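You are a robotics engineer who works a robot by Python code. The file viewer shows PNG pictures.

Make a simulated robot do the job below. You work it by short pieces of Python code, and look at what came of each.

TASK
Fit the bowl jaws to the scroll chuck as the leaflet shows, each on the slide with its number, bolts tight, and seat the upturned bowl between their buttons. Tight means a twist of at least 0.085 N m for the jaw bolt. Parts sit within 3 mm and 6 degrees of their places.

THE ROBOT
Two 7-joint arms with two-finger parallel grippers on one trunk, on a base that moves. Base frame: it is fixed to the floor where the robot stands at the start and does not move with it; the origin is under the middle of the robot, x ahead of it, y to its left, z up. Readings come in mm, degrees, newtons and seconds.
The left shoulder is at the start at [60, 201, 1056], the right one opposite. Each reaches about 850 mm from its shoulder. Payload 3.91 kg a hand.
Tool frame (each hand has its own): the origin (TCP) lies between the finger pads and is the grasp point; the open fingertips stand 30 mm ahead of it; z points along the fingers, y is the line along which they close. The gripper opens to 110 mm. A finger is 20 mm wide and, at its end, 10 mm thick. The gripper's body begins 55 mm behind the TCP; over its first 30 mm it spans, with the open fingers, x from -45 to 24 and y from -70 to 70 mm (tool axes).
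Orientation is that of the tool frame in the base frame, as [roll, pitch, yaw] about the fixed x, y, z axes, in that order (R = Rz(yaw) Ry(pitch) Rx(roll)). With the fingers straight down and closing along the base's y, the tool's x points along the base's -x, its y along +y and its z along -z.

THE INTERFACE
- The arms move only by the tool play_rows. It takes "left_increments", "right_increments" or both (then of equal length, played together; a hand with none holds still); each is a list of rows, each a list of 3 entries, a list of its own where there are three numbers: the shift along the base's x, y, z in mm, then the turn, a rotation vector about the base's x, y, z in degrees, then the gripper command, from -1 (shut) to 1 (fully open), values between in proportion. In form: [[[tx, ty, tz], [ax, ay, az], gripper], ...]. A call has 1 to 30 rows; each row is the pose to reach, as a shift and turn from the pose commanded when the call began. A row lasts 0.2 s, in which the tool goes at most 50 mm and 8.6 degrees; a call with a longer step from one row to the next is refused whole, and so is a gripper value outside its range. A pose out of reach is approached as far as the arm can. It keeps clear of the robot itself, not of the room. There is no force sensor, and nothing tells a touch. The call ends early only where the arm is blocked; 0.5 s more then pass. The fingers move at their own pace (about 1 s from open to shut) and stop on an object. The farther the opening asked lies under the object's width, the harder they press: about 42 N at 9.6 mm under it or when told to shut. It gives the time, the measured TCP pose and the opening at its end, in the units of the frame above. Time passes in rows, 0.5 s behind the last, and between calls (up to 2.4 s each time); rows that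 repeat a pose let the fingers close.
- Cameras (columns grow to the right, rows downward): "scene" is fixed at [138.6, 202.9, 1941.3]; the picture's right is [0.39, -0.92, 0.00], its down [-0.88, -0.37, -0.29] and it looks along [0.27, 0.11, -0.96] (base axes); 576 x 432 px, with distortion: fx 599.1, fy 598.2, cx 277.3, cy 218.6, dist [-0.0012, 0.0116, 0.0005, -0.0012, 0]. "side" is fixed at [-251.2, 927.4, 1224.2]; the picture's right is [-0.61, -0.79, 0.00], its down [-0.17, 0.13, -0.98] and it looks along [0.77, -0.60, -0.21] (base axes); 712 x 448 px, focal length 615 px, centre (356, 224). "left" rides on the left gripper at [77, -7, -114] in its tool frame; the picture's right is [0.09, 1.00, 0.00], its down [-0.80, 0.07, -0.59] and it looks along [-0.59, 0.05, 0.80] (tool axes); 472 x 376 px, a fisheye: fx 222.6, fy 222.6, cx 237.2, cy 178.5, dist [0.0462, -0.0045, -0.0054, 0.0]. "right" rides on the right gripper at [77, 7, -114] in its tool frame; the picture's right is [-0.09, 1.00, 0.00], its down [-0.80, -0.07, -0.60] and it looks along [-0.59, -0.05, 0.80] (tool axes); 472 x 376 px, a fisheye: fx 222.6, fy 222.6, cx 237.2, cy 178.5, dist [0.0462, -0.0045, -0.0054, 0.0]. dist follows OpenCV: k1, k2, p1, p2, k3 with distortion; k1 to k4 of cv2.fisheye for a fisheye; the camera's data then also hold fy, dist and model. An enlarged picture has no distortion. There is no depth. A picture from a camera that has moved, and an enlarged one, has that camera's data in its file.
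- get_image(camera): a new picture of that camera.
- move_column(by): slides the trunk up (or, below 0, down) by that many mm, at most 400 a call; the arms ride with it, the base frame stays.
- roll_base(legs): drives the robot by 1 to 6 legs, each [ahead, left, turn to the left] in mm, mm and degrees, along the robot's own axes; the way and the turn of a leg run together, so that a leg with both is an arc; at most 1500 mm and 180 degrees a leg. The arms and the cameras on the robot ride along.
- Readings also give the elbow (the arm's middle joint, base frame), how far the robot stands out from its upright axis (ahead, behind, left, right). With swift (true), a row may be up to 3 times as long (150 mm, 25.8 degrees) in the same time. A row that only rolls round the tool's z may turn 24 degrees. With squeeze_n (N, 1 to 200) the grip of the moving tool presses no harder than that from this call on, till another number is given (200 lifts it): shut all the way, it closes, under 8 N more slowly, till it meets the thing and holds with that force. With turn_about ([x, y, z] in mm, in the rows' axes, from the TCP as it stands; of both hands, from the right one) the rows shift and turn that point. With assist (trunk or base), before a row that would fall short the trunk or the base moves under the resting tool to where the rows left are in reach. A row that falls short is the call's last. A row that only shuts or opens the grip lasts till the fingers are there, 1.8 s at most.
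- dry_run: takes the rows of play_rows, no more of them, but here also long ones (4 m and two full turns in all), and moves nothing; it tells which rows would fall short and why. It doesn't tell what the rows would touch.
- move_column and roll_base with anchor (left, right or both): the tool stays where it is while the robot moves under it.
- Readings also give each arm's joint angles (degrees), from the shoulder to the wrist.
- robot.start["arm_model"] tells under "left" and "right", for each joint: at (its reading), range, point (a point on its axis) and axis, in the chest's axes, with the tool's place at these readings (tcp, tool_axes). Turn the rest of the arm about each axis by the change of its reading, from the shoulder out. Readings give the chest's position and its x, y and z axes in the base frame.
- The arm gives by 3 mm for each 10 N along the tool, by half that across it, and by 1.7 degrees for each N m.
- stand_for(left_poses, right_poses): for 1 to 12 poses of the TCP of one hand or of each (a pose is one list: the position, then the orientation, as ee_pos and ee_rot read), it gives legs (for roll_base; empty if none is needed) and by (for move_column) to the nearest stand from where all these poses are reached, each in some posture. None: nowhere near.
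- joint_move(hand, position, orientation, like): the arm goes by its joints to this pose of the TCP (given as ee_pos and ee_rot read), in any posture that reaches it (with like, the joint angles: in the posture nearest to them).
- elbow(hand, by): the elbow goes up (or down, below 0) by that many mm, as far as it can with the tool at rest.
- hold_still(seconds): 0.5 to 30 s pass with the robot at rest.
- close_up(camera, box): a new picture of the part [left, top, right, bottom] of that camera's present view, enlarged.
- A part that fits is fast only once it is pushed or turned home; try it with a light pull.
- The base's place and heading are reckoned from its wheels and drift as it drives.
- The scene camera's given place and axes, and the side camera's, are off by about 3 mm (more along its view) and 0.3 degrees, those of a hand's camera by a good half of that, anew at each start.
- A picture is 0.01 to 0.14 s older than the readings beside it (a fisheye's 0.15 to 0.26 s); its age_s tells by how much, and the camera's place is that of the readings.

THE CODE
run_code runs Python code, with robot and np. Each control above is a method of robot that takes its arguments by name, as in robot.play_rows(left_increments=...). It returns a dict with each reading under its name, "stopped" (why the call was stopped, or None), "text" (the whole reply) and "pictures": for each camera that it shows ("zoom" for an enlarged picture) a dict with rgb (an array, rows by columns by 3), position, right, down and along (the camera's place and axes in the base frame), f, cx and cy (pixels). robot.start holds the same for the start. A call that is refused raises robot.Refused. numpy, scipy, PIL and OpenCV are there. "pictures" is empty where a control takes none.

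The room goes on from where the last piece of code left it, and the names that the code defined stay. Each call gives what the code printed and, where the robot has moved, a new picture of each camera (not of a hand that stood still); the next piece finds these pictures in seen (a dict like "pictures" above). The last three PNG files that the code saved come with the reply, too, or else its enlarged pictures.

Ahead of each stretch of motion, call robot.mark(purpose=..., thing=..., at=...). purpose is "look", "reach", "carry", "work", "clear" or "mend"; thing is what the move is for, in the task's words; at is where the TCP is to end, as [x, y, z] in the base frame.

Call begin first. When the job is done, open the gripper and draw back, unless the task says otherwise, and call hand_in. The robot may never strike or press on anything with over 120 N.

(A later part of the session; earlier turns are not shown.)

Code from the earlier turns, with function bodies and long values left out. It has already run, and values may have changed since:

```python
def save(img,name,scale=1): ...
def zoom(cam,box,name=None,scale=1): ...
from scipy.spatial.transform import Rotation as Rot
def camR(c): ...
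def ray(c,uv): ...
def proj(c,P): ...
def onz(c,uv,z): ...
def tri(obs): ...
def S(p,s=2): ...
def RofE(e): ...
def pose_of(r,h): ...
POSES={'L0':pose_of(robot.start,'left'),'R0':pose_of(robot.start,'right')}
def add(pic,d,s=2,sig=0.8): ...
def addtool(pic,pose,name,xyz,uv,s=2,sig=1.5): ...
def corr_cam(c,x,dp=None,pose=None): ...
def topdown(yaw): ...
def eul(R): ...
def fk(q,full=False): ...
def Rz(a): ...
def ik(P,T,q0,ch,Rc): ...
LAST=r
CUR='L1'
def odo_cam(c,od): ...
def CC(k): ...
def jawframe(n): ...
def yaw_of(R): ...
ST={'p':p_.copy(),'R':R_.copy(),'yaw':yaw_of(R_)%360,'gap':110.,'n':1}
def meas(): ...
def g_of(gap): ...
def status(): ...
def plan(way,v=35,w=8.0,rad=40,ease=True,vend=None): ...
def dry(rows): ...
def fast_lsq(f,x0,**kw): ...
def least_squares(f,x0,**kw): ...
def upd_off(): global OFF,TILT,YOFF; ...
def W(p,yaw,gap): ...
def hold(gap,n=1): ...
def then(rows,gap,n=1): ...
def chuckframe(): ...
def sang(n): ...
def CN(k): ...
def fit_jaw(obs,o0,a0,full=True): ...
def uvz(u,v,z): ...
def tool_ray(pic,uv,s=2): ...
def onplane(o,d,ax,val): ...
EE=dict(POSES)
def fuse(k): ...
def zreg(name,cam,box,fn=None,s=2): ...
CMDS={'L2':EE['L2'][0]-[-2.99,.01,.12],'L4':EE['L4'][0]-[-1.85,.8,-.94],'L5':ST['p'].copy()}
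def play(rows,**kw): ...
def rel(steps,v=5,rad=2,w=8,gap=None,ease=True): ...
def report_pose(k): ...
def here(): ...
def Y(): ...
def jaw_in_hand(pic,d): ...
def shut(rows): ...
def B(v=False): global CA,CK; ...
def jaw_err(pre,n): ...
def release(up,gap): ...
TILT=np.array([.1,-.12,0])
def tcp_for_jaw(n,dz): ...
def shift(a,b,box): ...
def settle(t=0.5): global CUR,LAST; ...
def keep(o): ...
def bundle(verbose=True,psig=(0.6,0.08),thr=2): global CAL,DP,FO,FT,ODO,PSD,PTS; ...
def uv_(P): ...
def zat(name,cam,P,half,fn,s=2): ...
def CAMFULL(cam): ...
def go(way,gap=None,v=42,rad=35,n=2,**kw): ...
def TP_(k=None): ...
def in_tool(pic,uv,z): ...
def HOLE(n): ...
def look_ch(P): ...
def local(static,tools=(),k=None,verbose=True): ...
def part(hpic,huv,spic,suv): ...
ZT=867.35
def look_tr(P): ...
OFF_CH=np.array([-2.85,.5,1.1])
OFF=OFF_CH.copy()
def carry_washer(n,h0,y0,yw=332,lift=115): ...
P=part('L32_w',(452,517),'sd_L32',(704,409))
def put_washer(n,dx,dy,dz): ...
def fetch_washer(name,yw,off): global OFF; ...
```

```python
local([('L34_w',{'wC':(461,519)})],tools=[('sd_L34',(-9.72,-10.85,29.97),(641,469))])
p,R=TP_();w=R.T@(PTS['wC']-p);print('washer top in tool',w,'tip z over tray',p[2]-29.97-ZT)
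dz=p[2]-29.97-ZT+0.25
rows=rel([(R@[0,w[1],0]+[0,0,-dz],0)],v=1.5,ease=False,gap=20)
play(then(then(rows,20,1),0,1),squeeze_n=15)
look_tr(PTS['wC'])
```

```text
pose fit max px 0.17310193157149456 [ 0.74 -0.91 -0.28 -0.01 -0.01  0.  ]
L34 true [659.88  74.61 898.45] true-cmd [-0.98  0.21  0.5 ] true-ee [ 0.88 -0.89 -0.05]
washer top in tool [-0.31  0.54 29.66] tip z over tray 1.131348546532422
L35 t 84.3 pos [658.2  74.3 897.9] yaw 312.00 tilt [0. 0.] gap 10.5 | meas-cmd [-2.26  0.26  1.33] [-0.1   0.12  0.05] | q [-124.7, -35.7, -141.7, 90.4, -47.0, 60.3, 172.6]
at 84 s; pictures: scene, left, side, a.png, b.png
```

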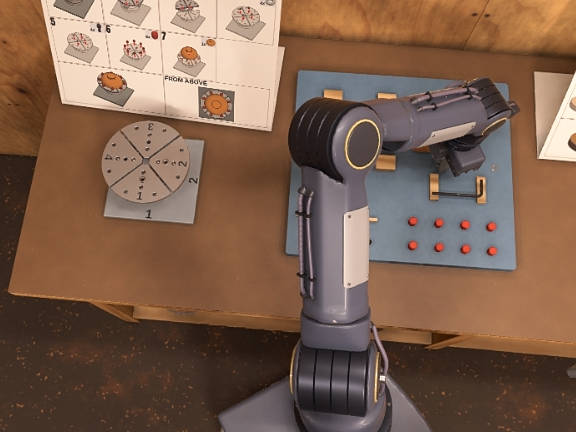

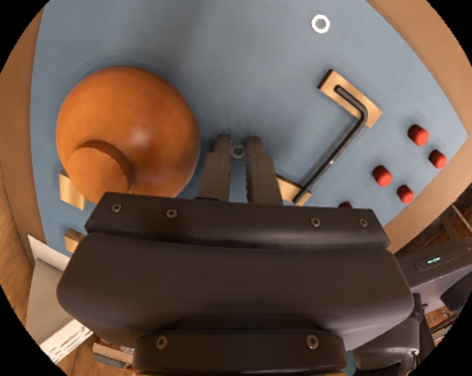

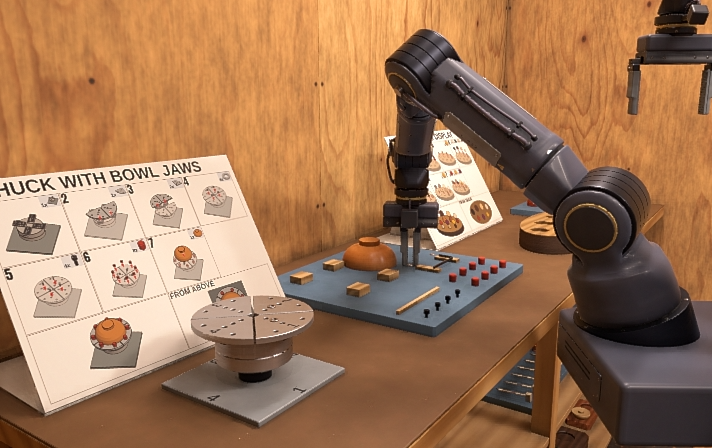

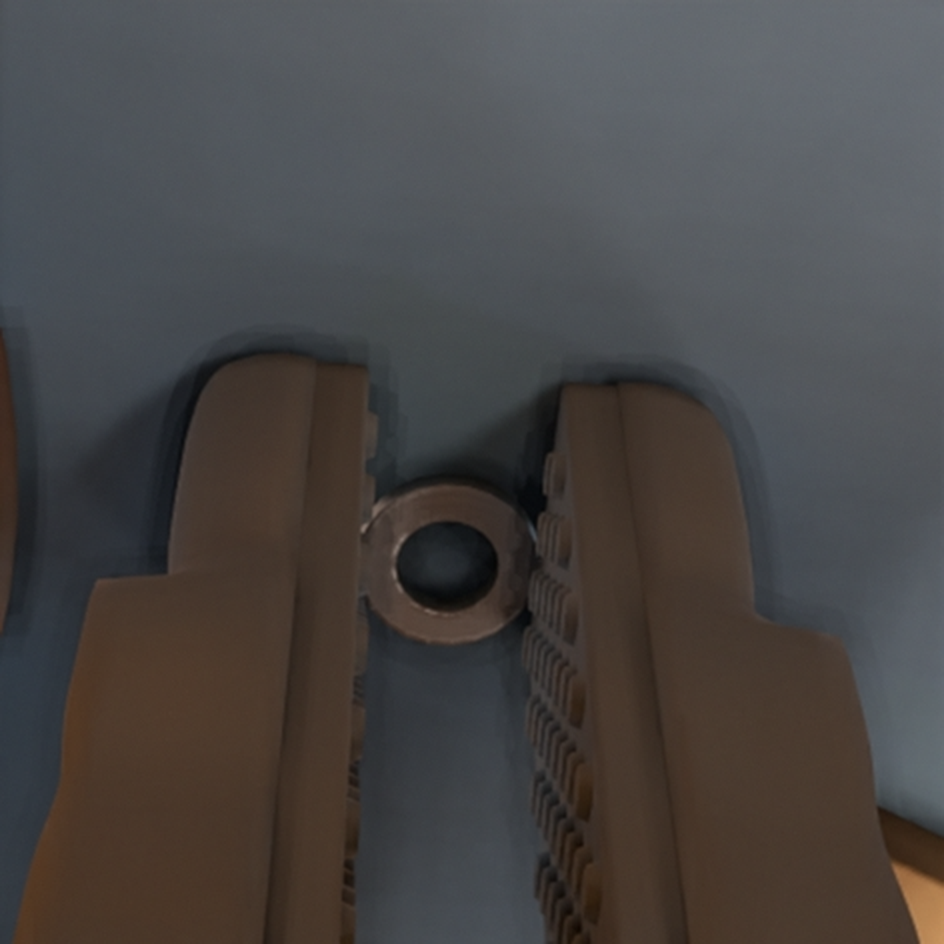

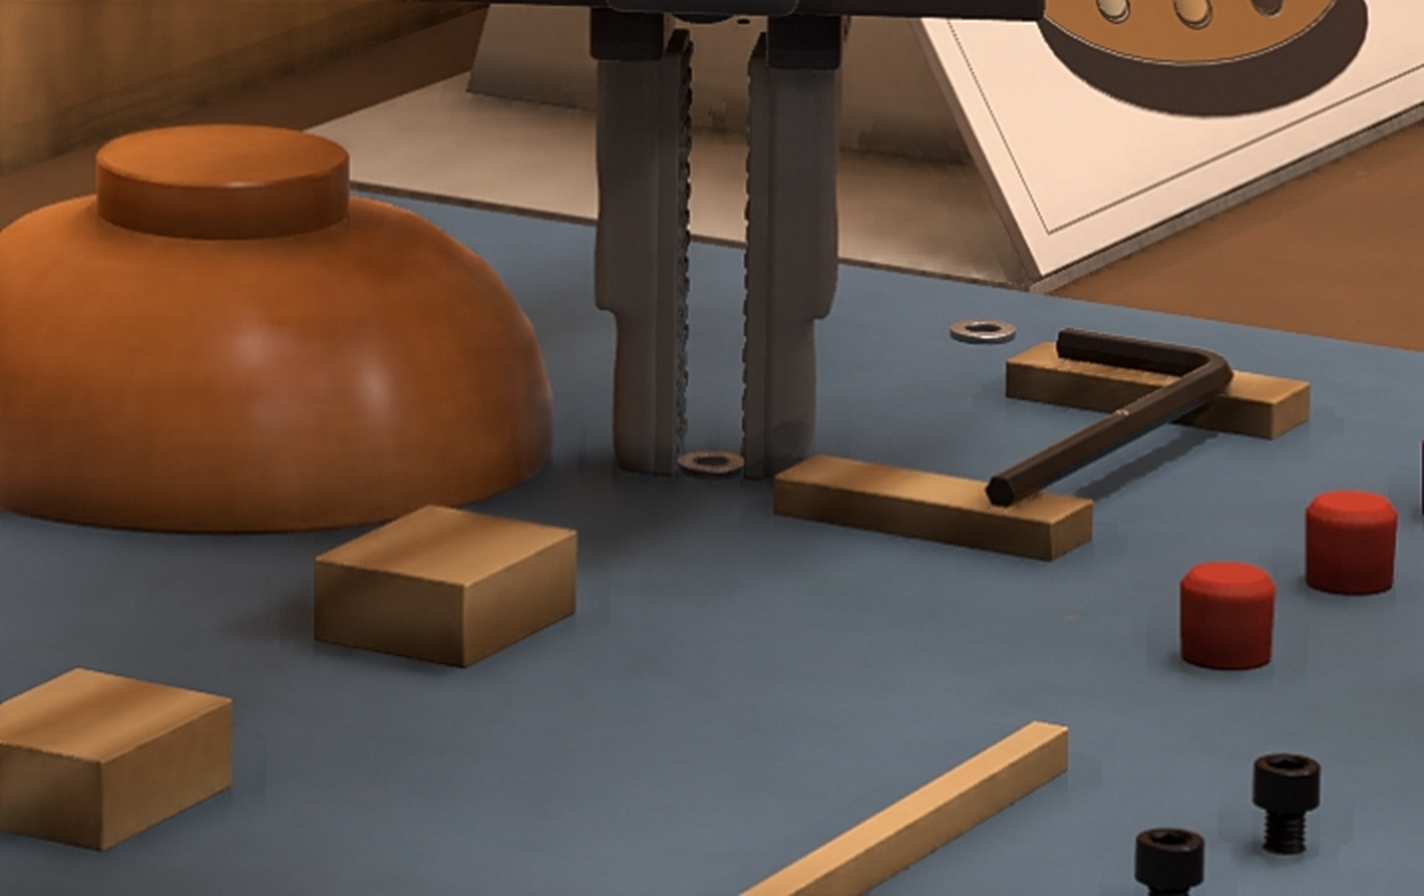

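```python
robot.mark(purpose="carry",thing="washer",at=(HOLE(3)+[0,0,30]).tolist())
play(then(rel([([0,0,12],0)],v=8),0,1))
look_tr(PTS['wC'])
```

```text
L36 t 85.4 pos [658.2  74.2 909.3] yaw 312.10 tilt [-0.07 -0.07] gap 10.5 | meas-cmd [-2.26  0.16  0.73] [-0.17  0.19  0.15] | q [-124.4, -34.7, -140.8, 90.0, -46.0, 61.8, 172.0]
at 85 s; pictures: scene, left, side, a.png, b.png
```

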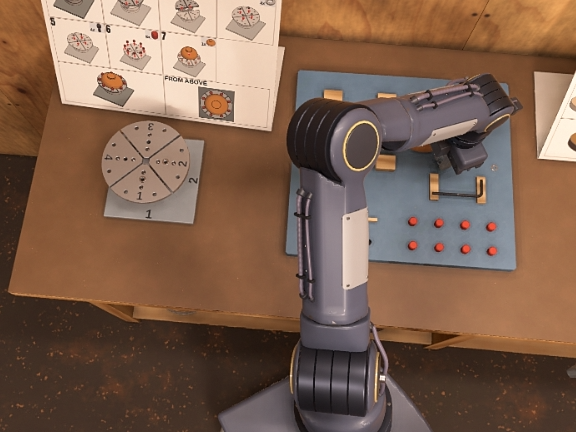

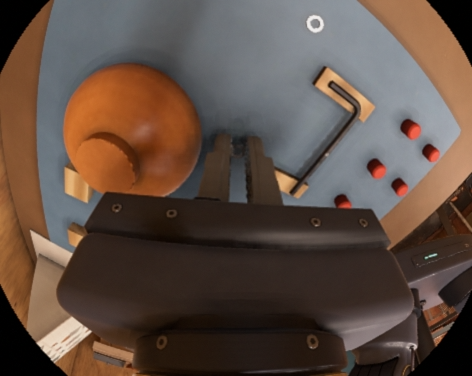

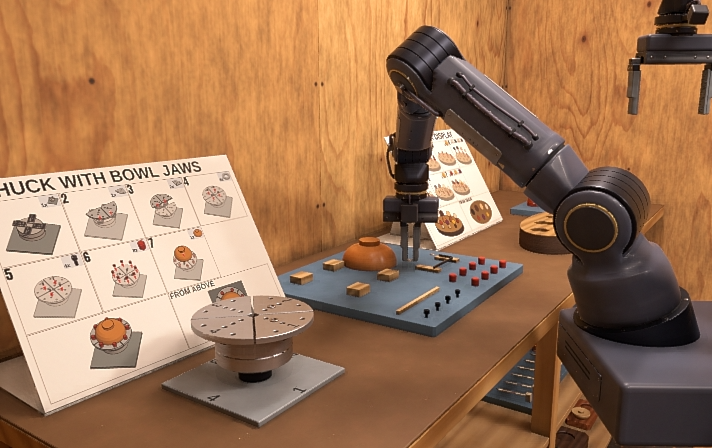

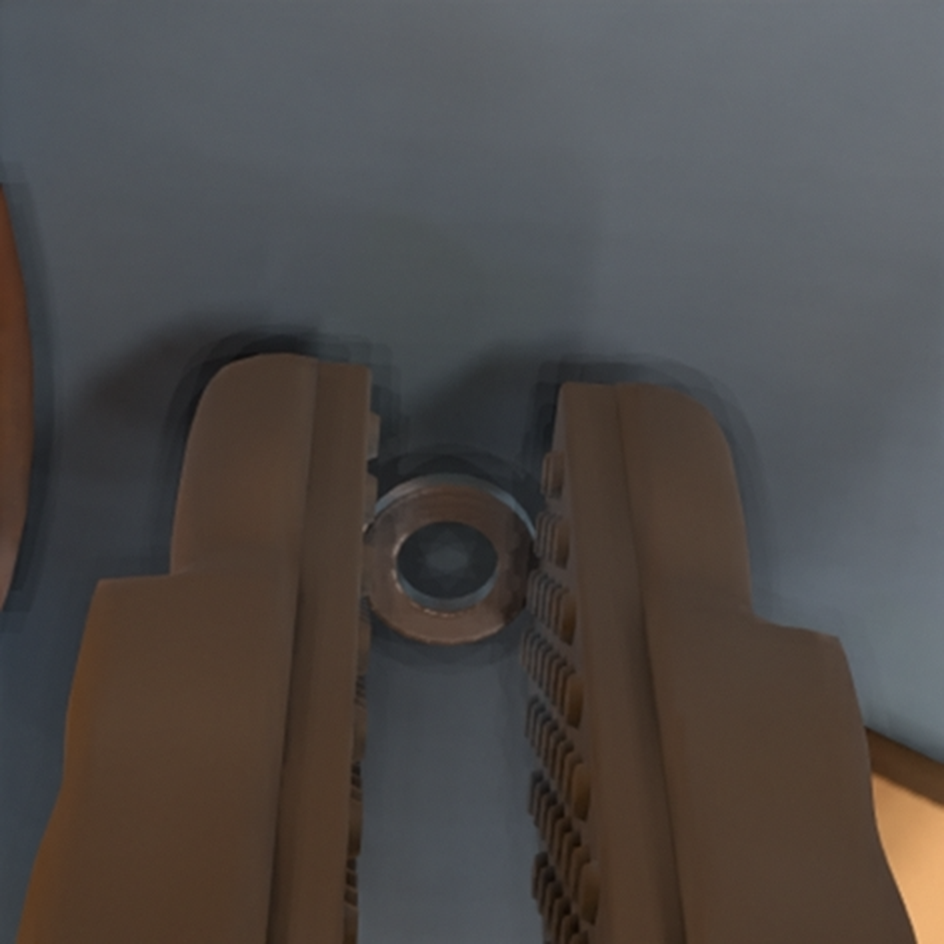

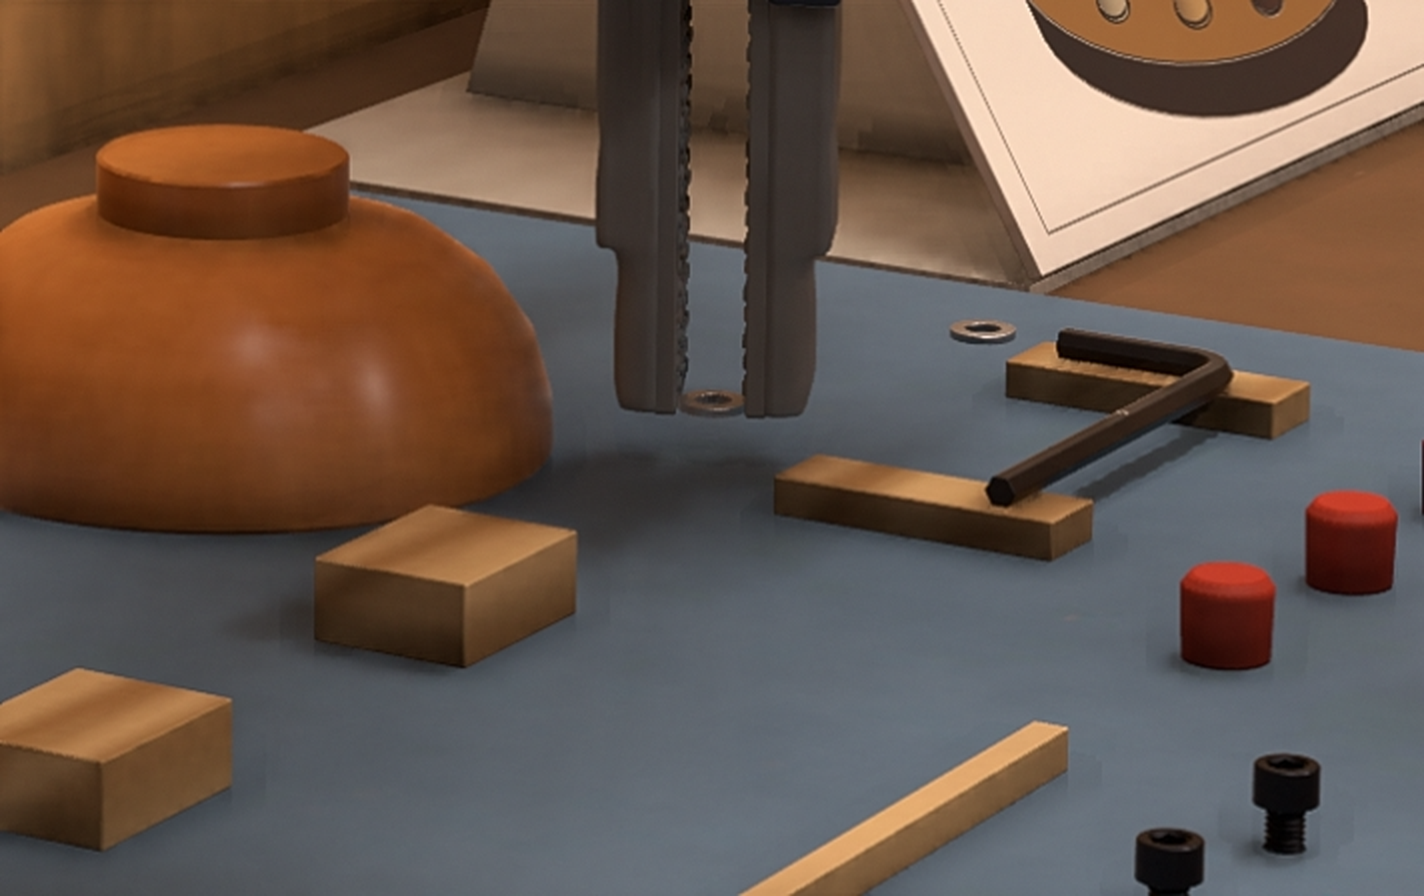

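```python
WH=in_tool('L36_w',(447,566),28.7);print(WH)
OFF=np.array([-1.5,0,.6]);h0=here();y0=Y();OFF=OFF_CH.copy()
yw=332;P=HOLE(3)+[0,0,1.6+3]-topdown(yw)@WH
way=[(h0+[-15,10,110],y0-8,0),(P+[0,-15,45],yw,0),(P,yw,0)]
dry(plan([W(*w) for w in way],v=42,rad=50))
go(way,gap=0,n=3,rad=50);look_ch(HOLE(3))
```

```text
[-3.34 -0.11 28.7 ]
18 every row is in reach
L37 t 90.1 pos [464.3 580.6 975.8] yaw 331.90 tilt [-0.14 -0.04] gap 10.5 | meas-cmd [-3.34  1.55  2.18] [-0.14  0.26 -0.05] | q [-45.4, -30.4, -125.9, 71.3, -26.2, 69.9, 108.2]
at 90 s; pictures: scene, left, side, a.png, b.png, c.png
```

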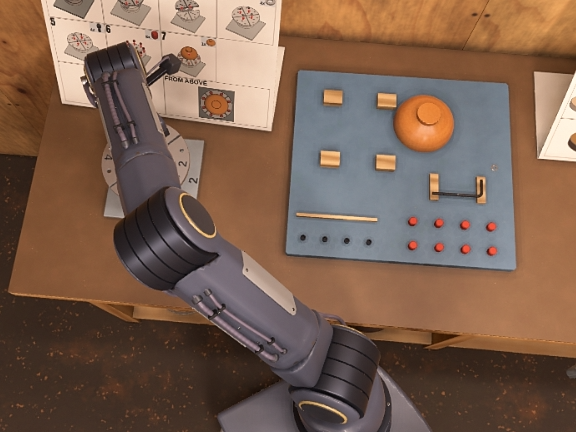

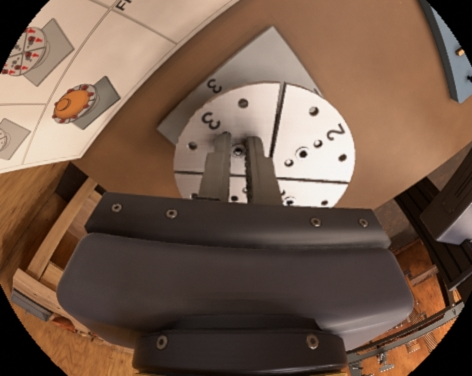

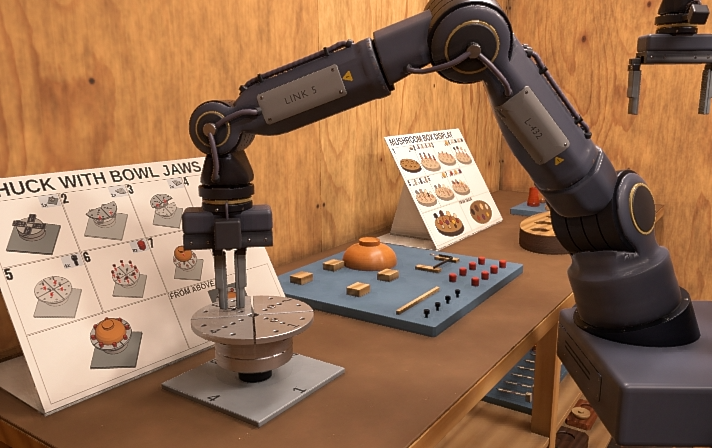

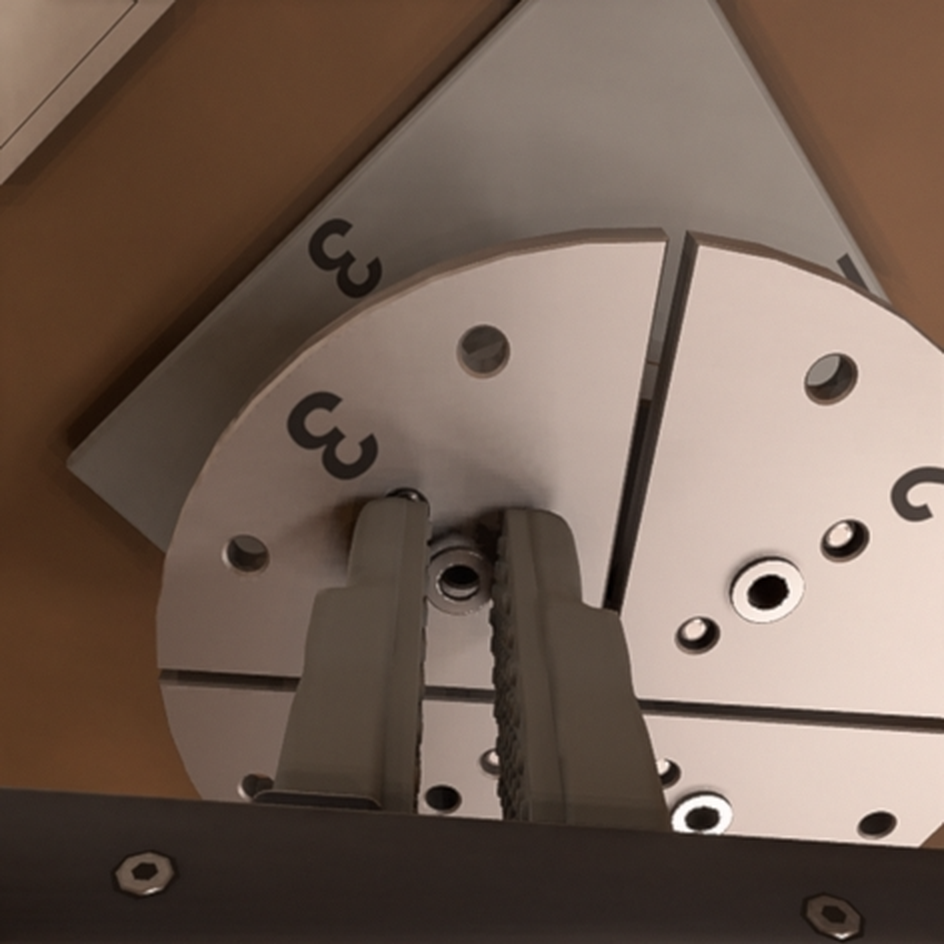

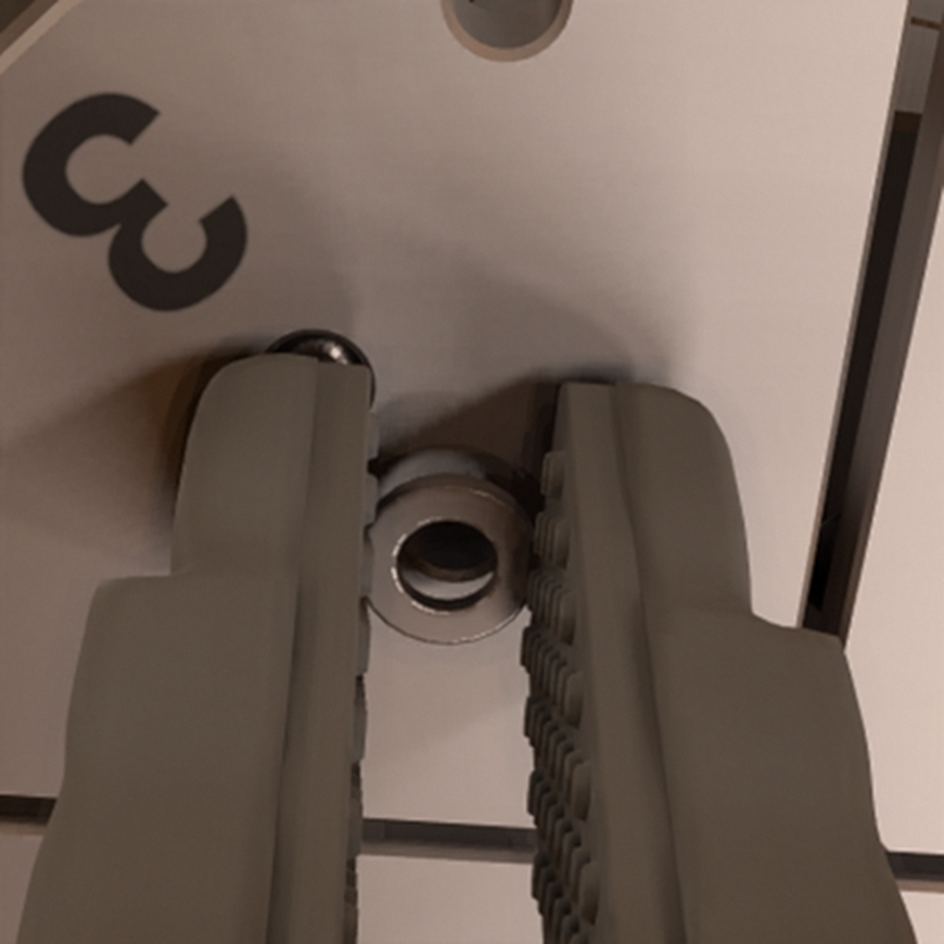

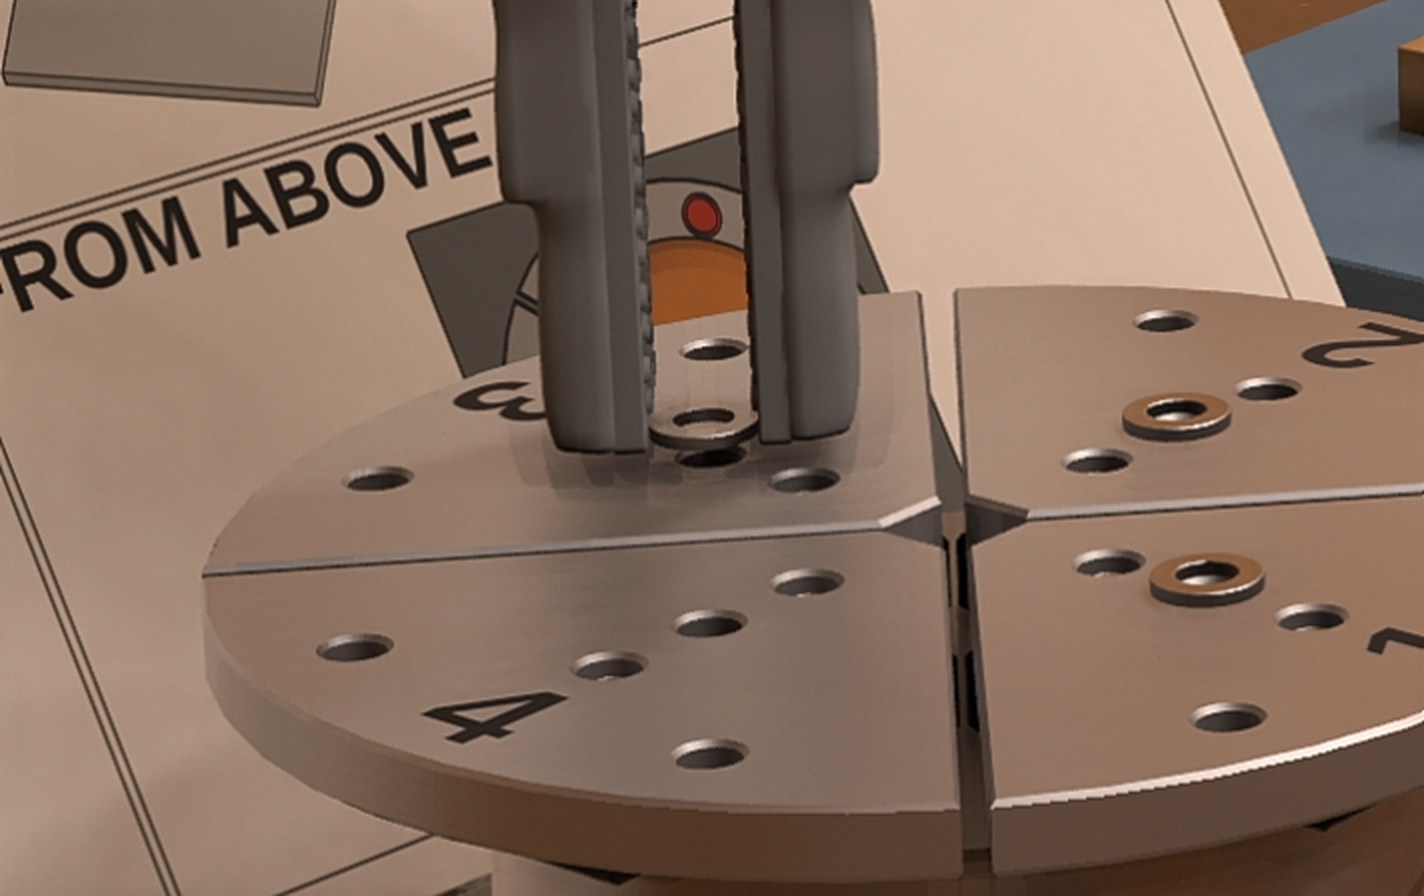

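```python
local([('L37_j',{'J3a':(246,554),'J3b':(483,351),'J2a':(831,379),'J2o':(845,540),'J2i':(697,636),'J4h':(443,798)})])
P=part('L37_w',(446,566),'sd_L37',(704,419));print('offset',P-HOLE(3),'jaw hole',PTS['J3h']-HOLE(3))
zreg('sc_'+CUR,'scene',[285,60,520,275],'a.png')
```

```text
pose fit max px 0.552657026839114 [ 0.45 -0.01 -0.8   0.07 -0.01  0.03]
L37 true [465.01 580.24 974.77] true-cmd [-2.63  1.19  1.15] true-ee [ 0.71 -0.36 -1.03]
part [461.88 582.   945.77] miss [0.06, 0.06] in tool [-3.52 -0.1  29.01]
offset [-0.    0.78  4.35] jaw hole [ 0.24  0.03 -0.04]
at 90 s; pictures: a.png
```

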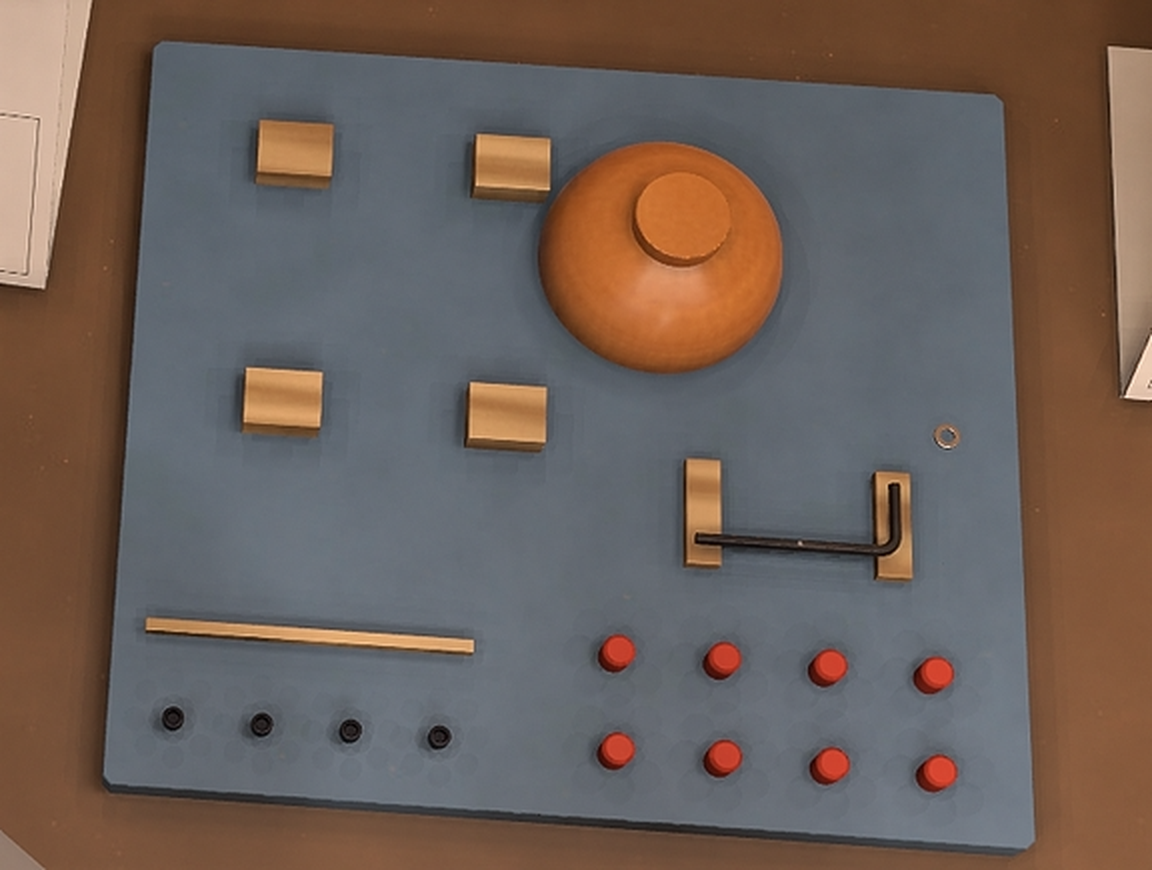

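```python
put_washer(3,.1,-.85,2.55)
```

```text
L38 t 92.0 pos [466.8 578.7 971.8] yaw 332.00 tilt [ 0.09 -0.05] gap 20.6 | meas-cmd [-0.94  0.5   0.73] [-0.15  0.03  0.05] | q [-45.3, -30.4, -125.9, 71.9, -26.2, 69.1, 108.4]
at 92 s; pictures: scene, left, side, b.png, c.png
```

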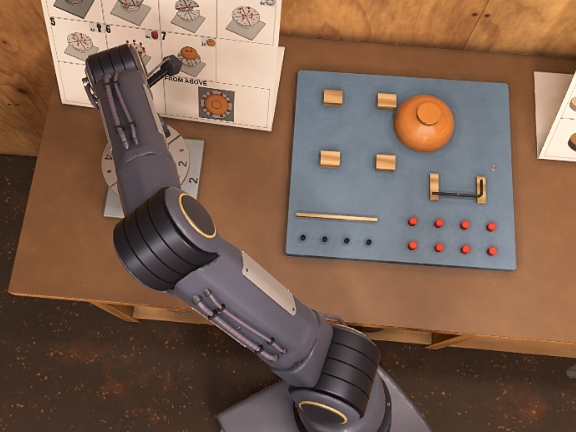

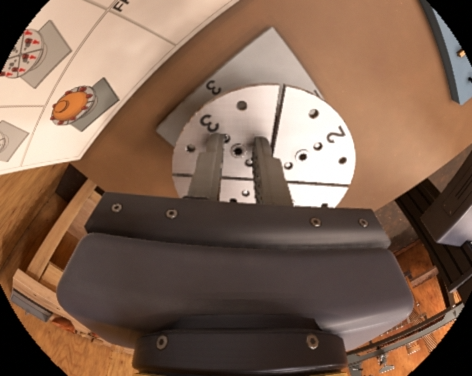

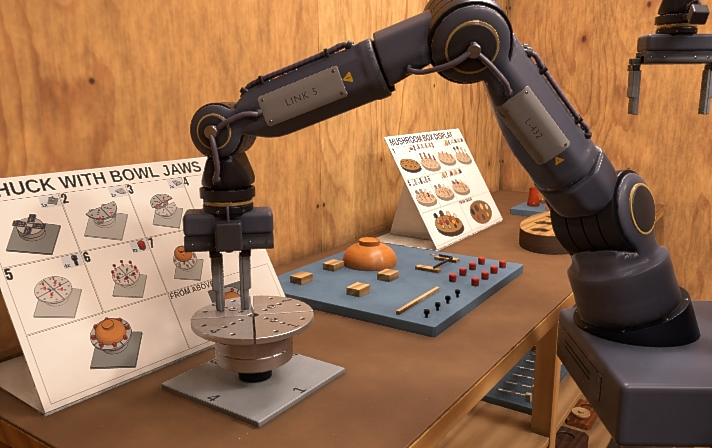

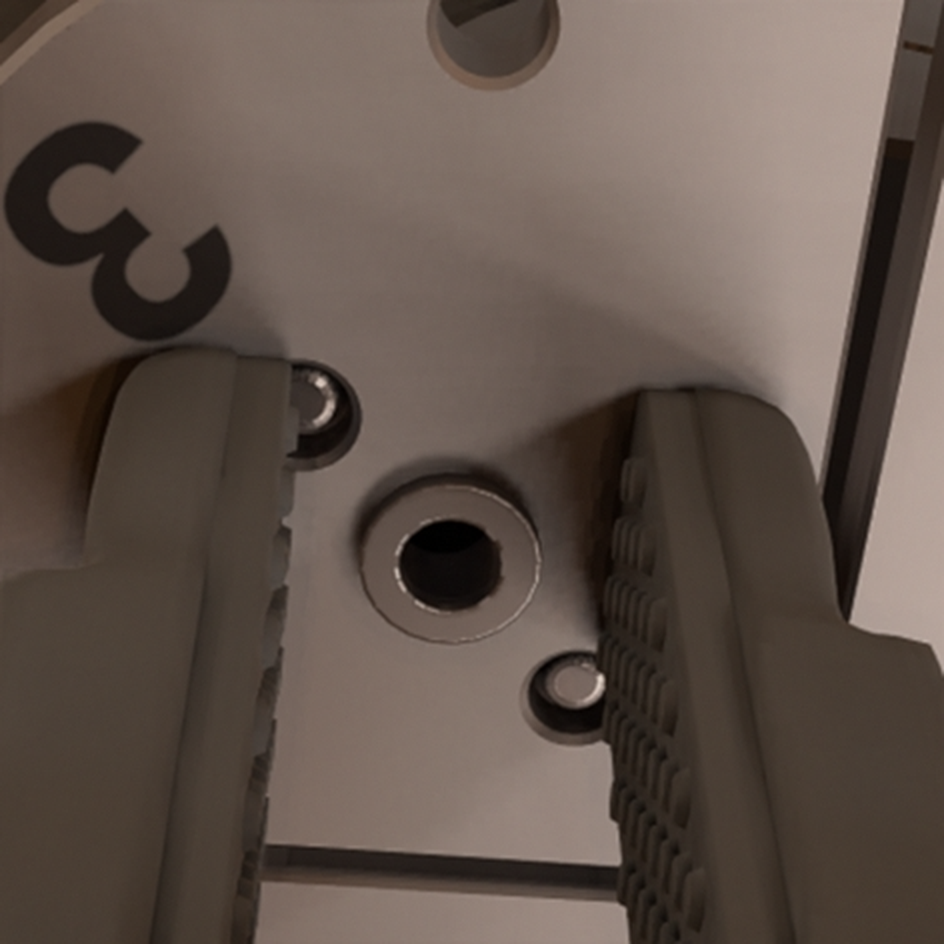

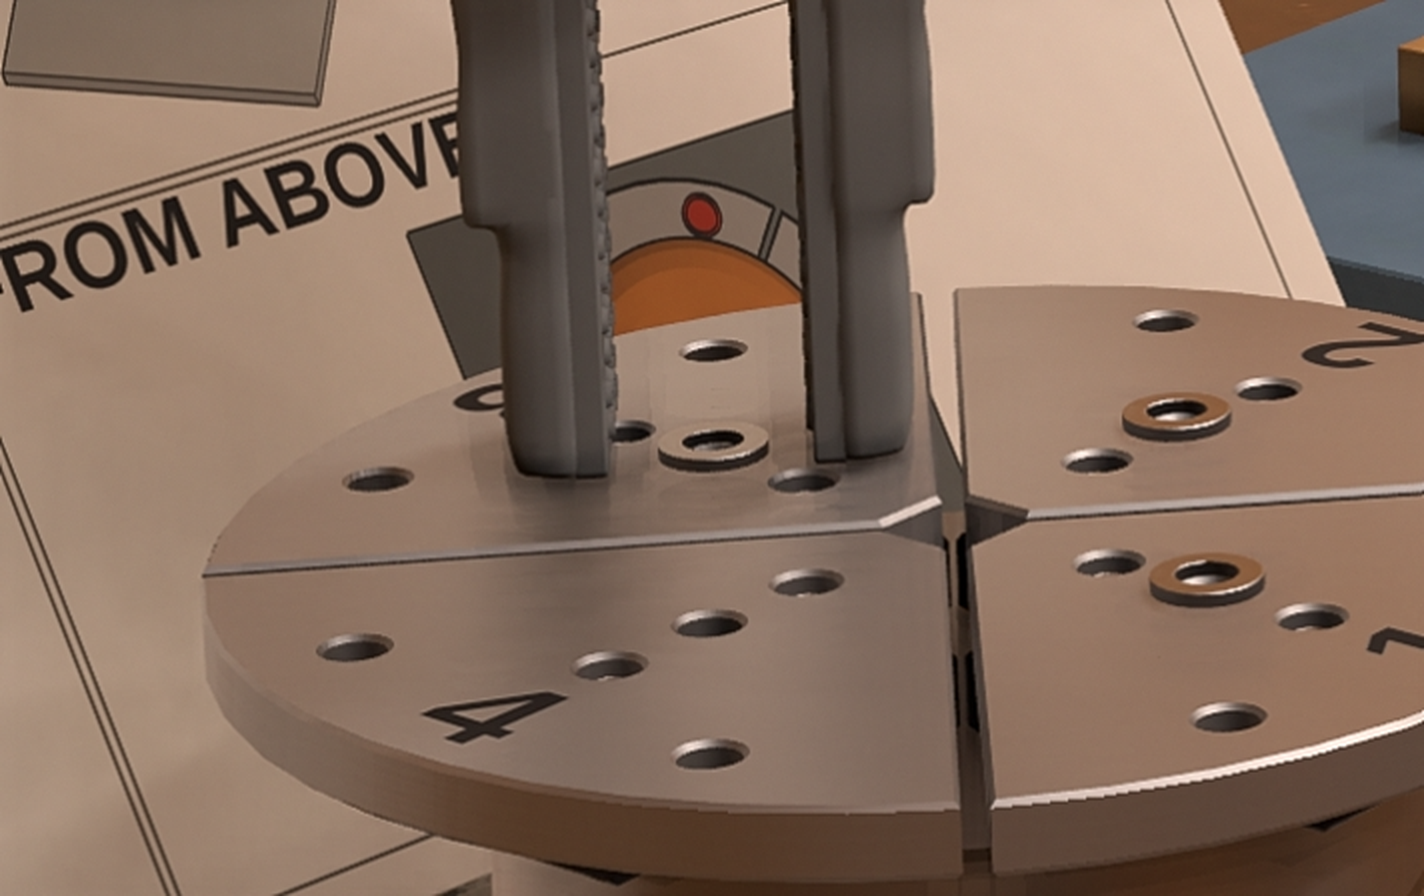

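```python
chp=np.array(LAST['chest position']);chR=np.array(LAST['chest axes']).T
qn=np.array(LAST['left_joint angles']);print(chp+chR@fk(qn)[0],meas()[0])
OFF=OFF_CH.copy();h0=here();y0=Y()
qa,e=ik(h0+[0,0,70],topdown(y0),qn,chp,chR)
G=PTS['wD'].copy();G[2]=ZT+30
qb,e=ik(G+[-10,10,130],topdown(295),np.array([10,35,-15,75,-10,60,140.]),chp,chR);print(qa,qb,e)
for t in np.linspace(0,1,9):
    p,T=fk(qa+(qb-qa)*t);print(round(t,2),uv_(chp+chR@p),np.degrees(np.arccos(-(chR@T)[2,2])))
OFF=np.array([-1.3,0,.5])
way=[(h0+[0,0,45],y0,20),(G+[-25,70,125],285,20),(G+[0,0,55],285,20),(G+[0,0,1.0],285,20)]
dry(plan([W(*w) for w in way],v=42,rad=35))
```

```text
[464.38 580.01 972.64] [466.8 578.7 971.8]
[ -44.16  -25.02 -125.6    65.77  -21.34   78.41  105.15] [  5.46  30.65 -14.97  71.32 -12.07  72.92 140.36] 0.0006064079567120848
code76:9: RuntimeWarning: invalid value encountered in arccos
  p,T=fk(qa+(qb-qa)*t);print(round(t,2),uv_(chp+chR@p),np.degrees(np.arccos(-(chR@T)[2,2])))
0.0 [ 626.56  398.   1042.16] nan
0.12 [ 662.89  342.2  1112.25] 8.447847141371927
0.25 [ 690.6   269.08 1168.01] 14.821489670434389
0.38 [ 709.78  182.38 1201.66] 18.811082172120056
0.5 [ 719.88   88.33 1208.78] 20.19416504997107
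0.62 [ 719.55   -5.8  1189.11] 18.88002040506182
0.75 [ 706.89  -93.26 1146.72] 14.929223607126188
0.88 [ 680.3  -169.25 1089.4 ] 8.538772721406058
1.0 [ 639.61 -231.63 1027.33] nan
21 every row is in reach
at 92 s; pictures: scene, side
```

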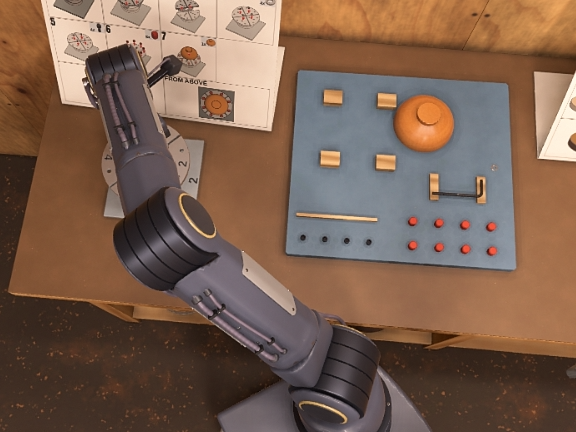

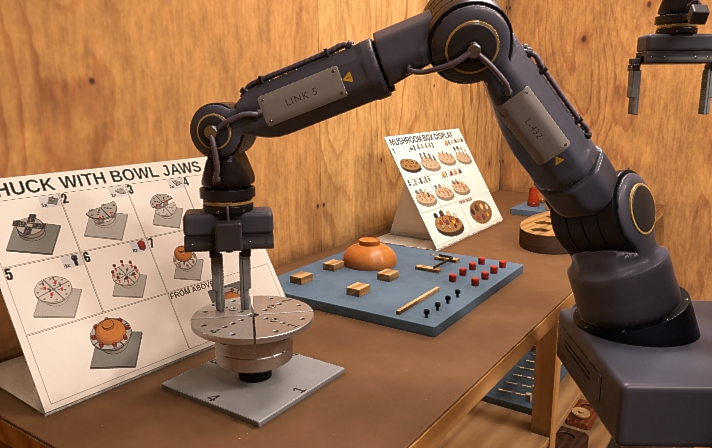

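```python
robot.mark(purpose="reach",thing="washer",at=G.tolist())
OFF=OFF_CH.copy()
play(plan([W(h0+[0,0,70],y0,20)],v=40),quiet=True)
tp=G+[-10,10,130]
LAST=robot.joint_move(hand='left',position=tp.tolist(),orientation=eul(topdown(295)),like=qb.tolist())
print(LAST['text'])
ST['p']=tp-np.array([-2.0,.4,.6]);ST['R']=Rot.from_rotvec(np.radians(TILT)).as_matrix()@topdown(295);ST['yaw']=295.
ST['n']+=1;CUR='L%d'%ST['n'];POSES[CUR]=meas();EE[CUR]=POSES[CUR];CMDS[CUR]=ST['p'].copy();status()
```

```text
time: 97.5
left_ee_pos: [679.8, -11.8, 1027.5]
left_ee_rot: [-179.7, 0.2, -65.0]
left_finger_gap: 20.6
left_joint angles: [3.3, 30.4, -18.4, 71.7, -10.6, 72.8, 139.2]
left_elbow: [403.1, 105.5, 1329.7]
right_ee_pos: [270.5, -167.5, 1213.5]
right_ee_rot: [-179.9, -0.2, 139.6]
right_finger_gap: 110.1
right_joint angles: [-59.6, 17.6, -8.9, 82.8, -9.9, 95.5, 51.1]
right_elbow: [-33.0, -226.3, 1390.2]
trunk travel left (down, up): [-500.0, 90.0]
robot x, y, heading: [27.6, 21.6, -40.0]
stands out: [618.0, 287.0, 457.0, 302.0]
chest position: [31.1, 21.4, 1054.8]
chest axes: [[0.7617, -0.6479, -0.0016], [0.6479, 0.7617, -0.0008], [0.0017, -0.0004, 1.0]]
L40 t 97.5 pos [ 679.8  -11.8 1027.5] yaw 295.00 tilt [0.19 0.31] gap 20.6 | meas-cmd [-2.35  1.75  0.75] [ 0.21 -0.07 -0.  ] | q [3.3, 30.4, -18.4, 71.7, -10.6, 72.8, 139.2]
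at 97 s; pictures: scene, left, side
```

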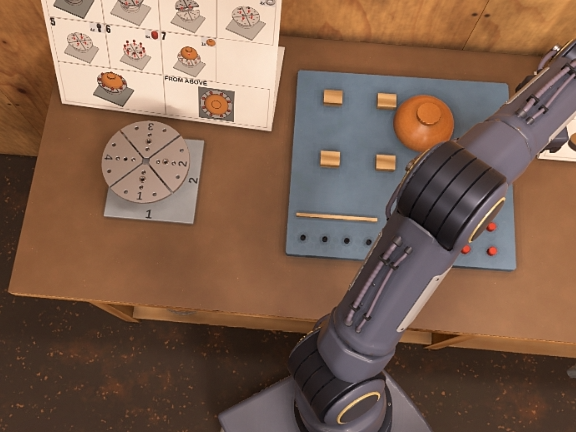

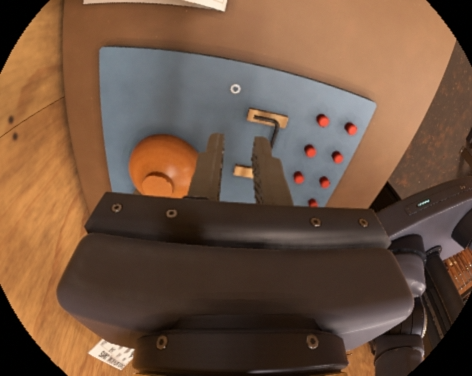

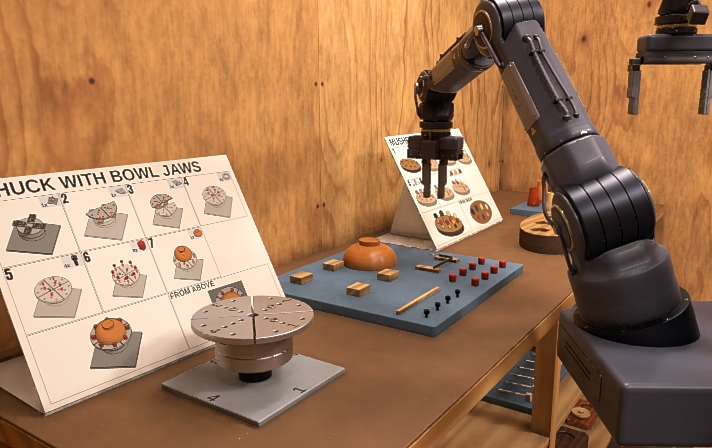

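```python
OFF=np.array([-1.7,.6,.5])
go([(G+[0,0,50],305,20),(G+[0,0,1.2],305,20)],n=3,v=36);look_tr(PTS['wD'])
```

```text
L41 t 99.5 pos [690.6 -23.6 898.5] yaw 304.80 tilt [-0.2   0.11] gap 20.6 | meas-cmd [-1.25  0.15  0.45] [ 0.01  0.32 -0.15] | q [8.2, 42.2, -18.5, 76.2, -7.6, 56.1, 147.6]
at 100 s; pictures: scene, left, side, a.png, b.png
```

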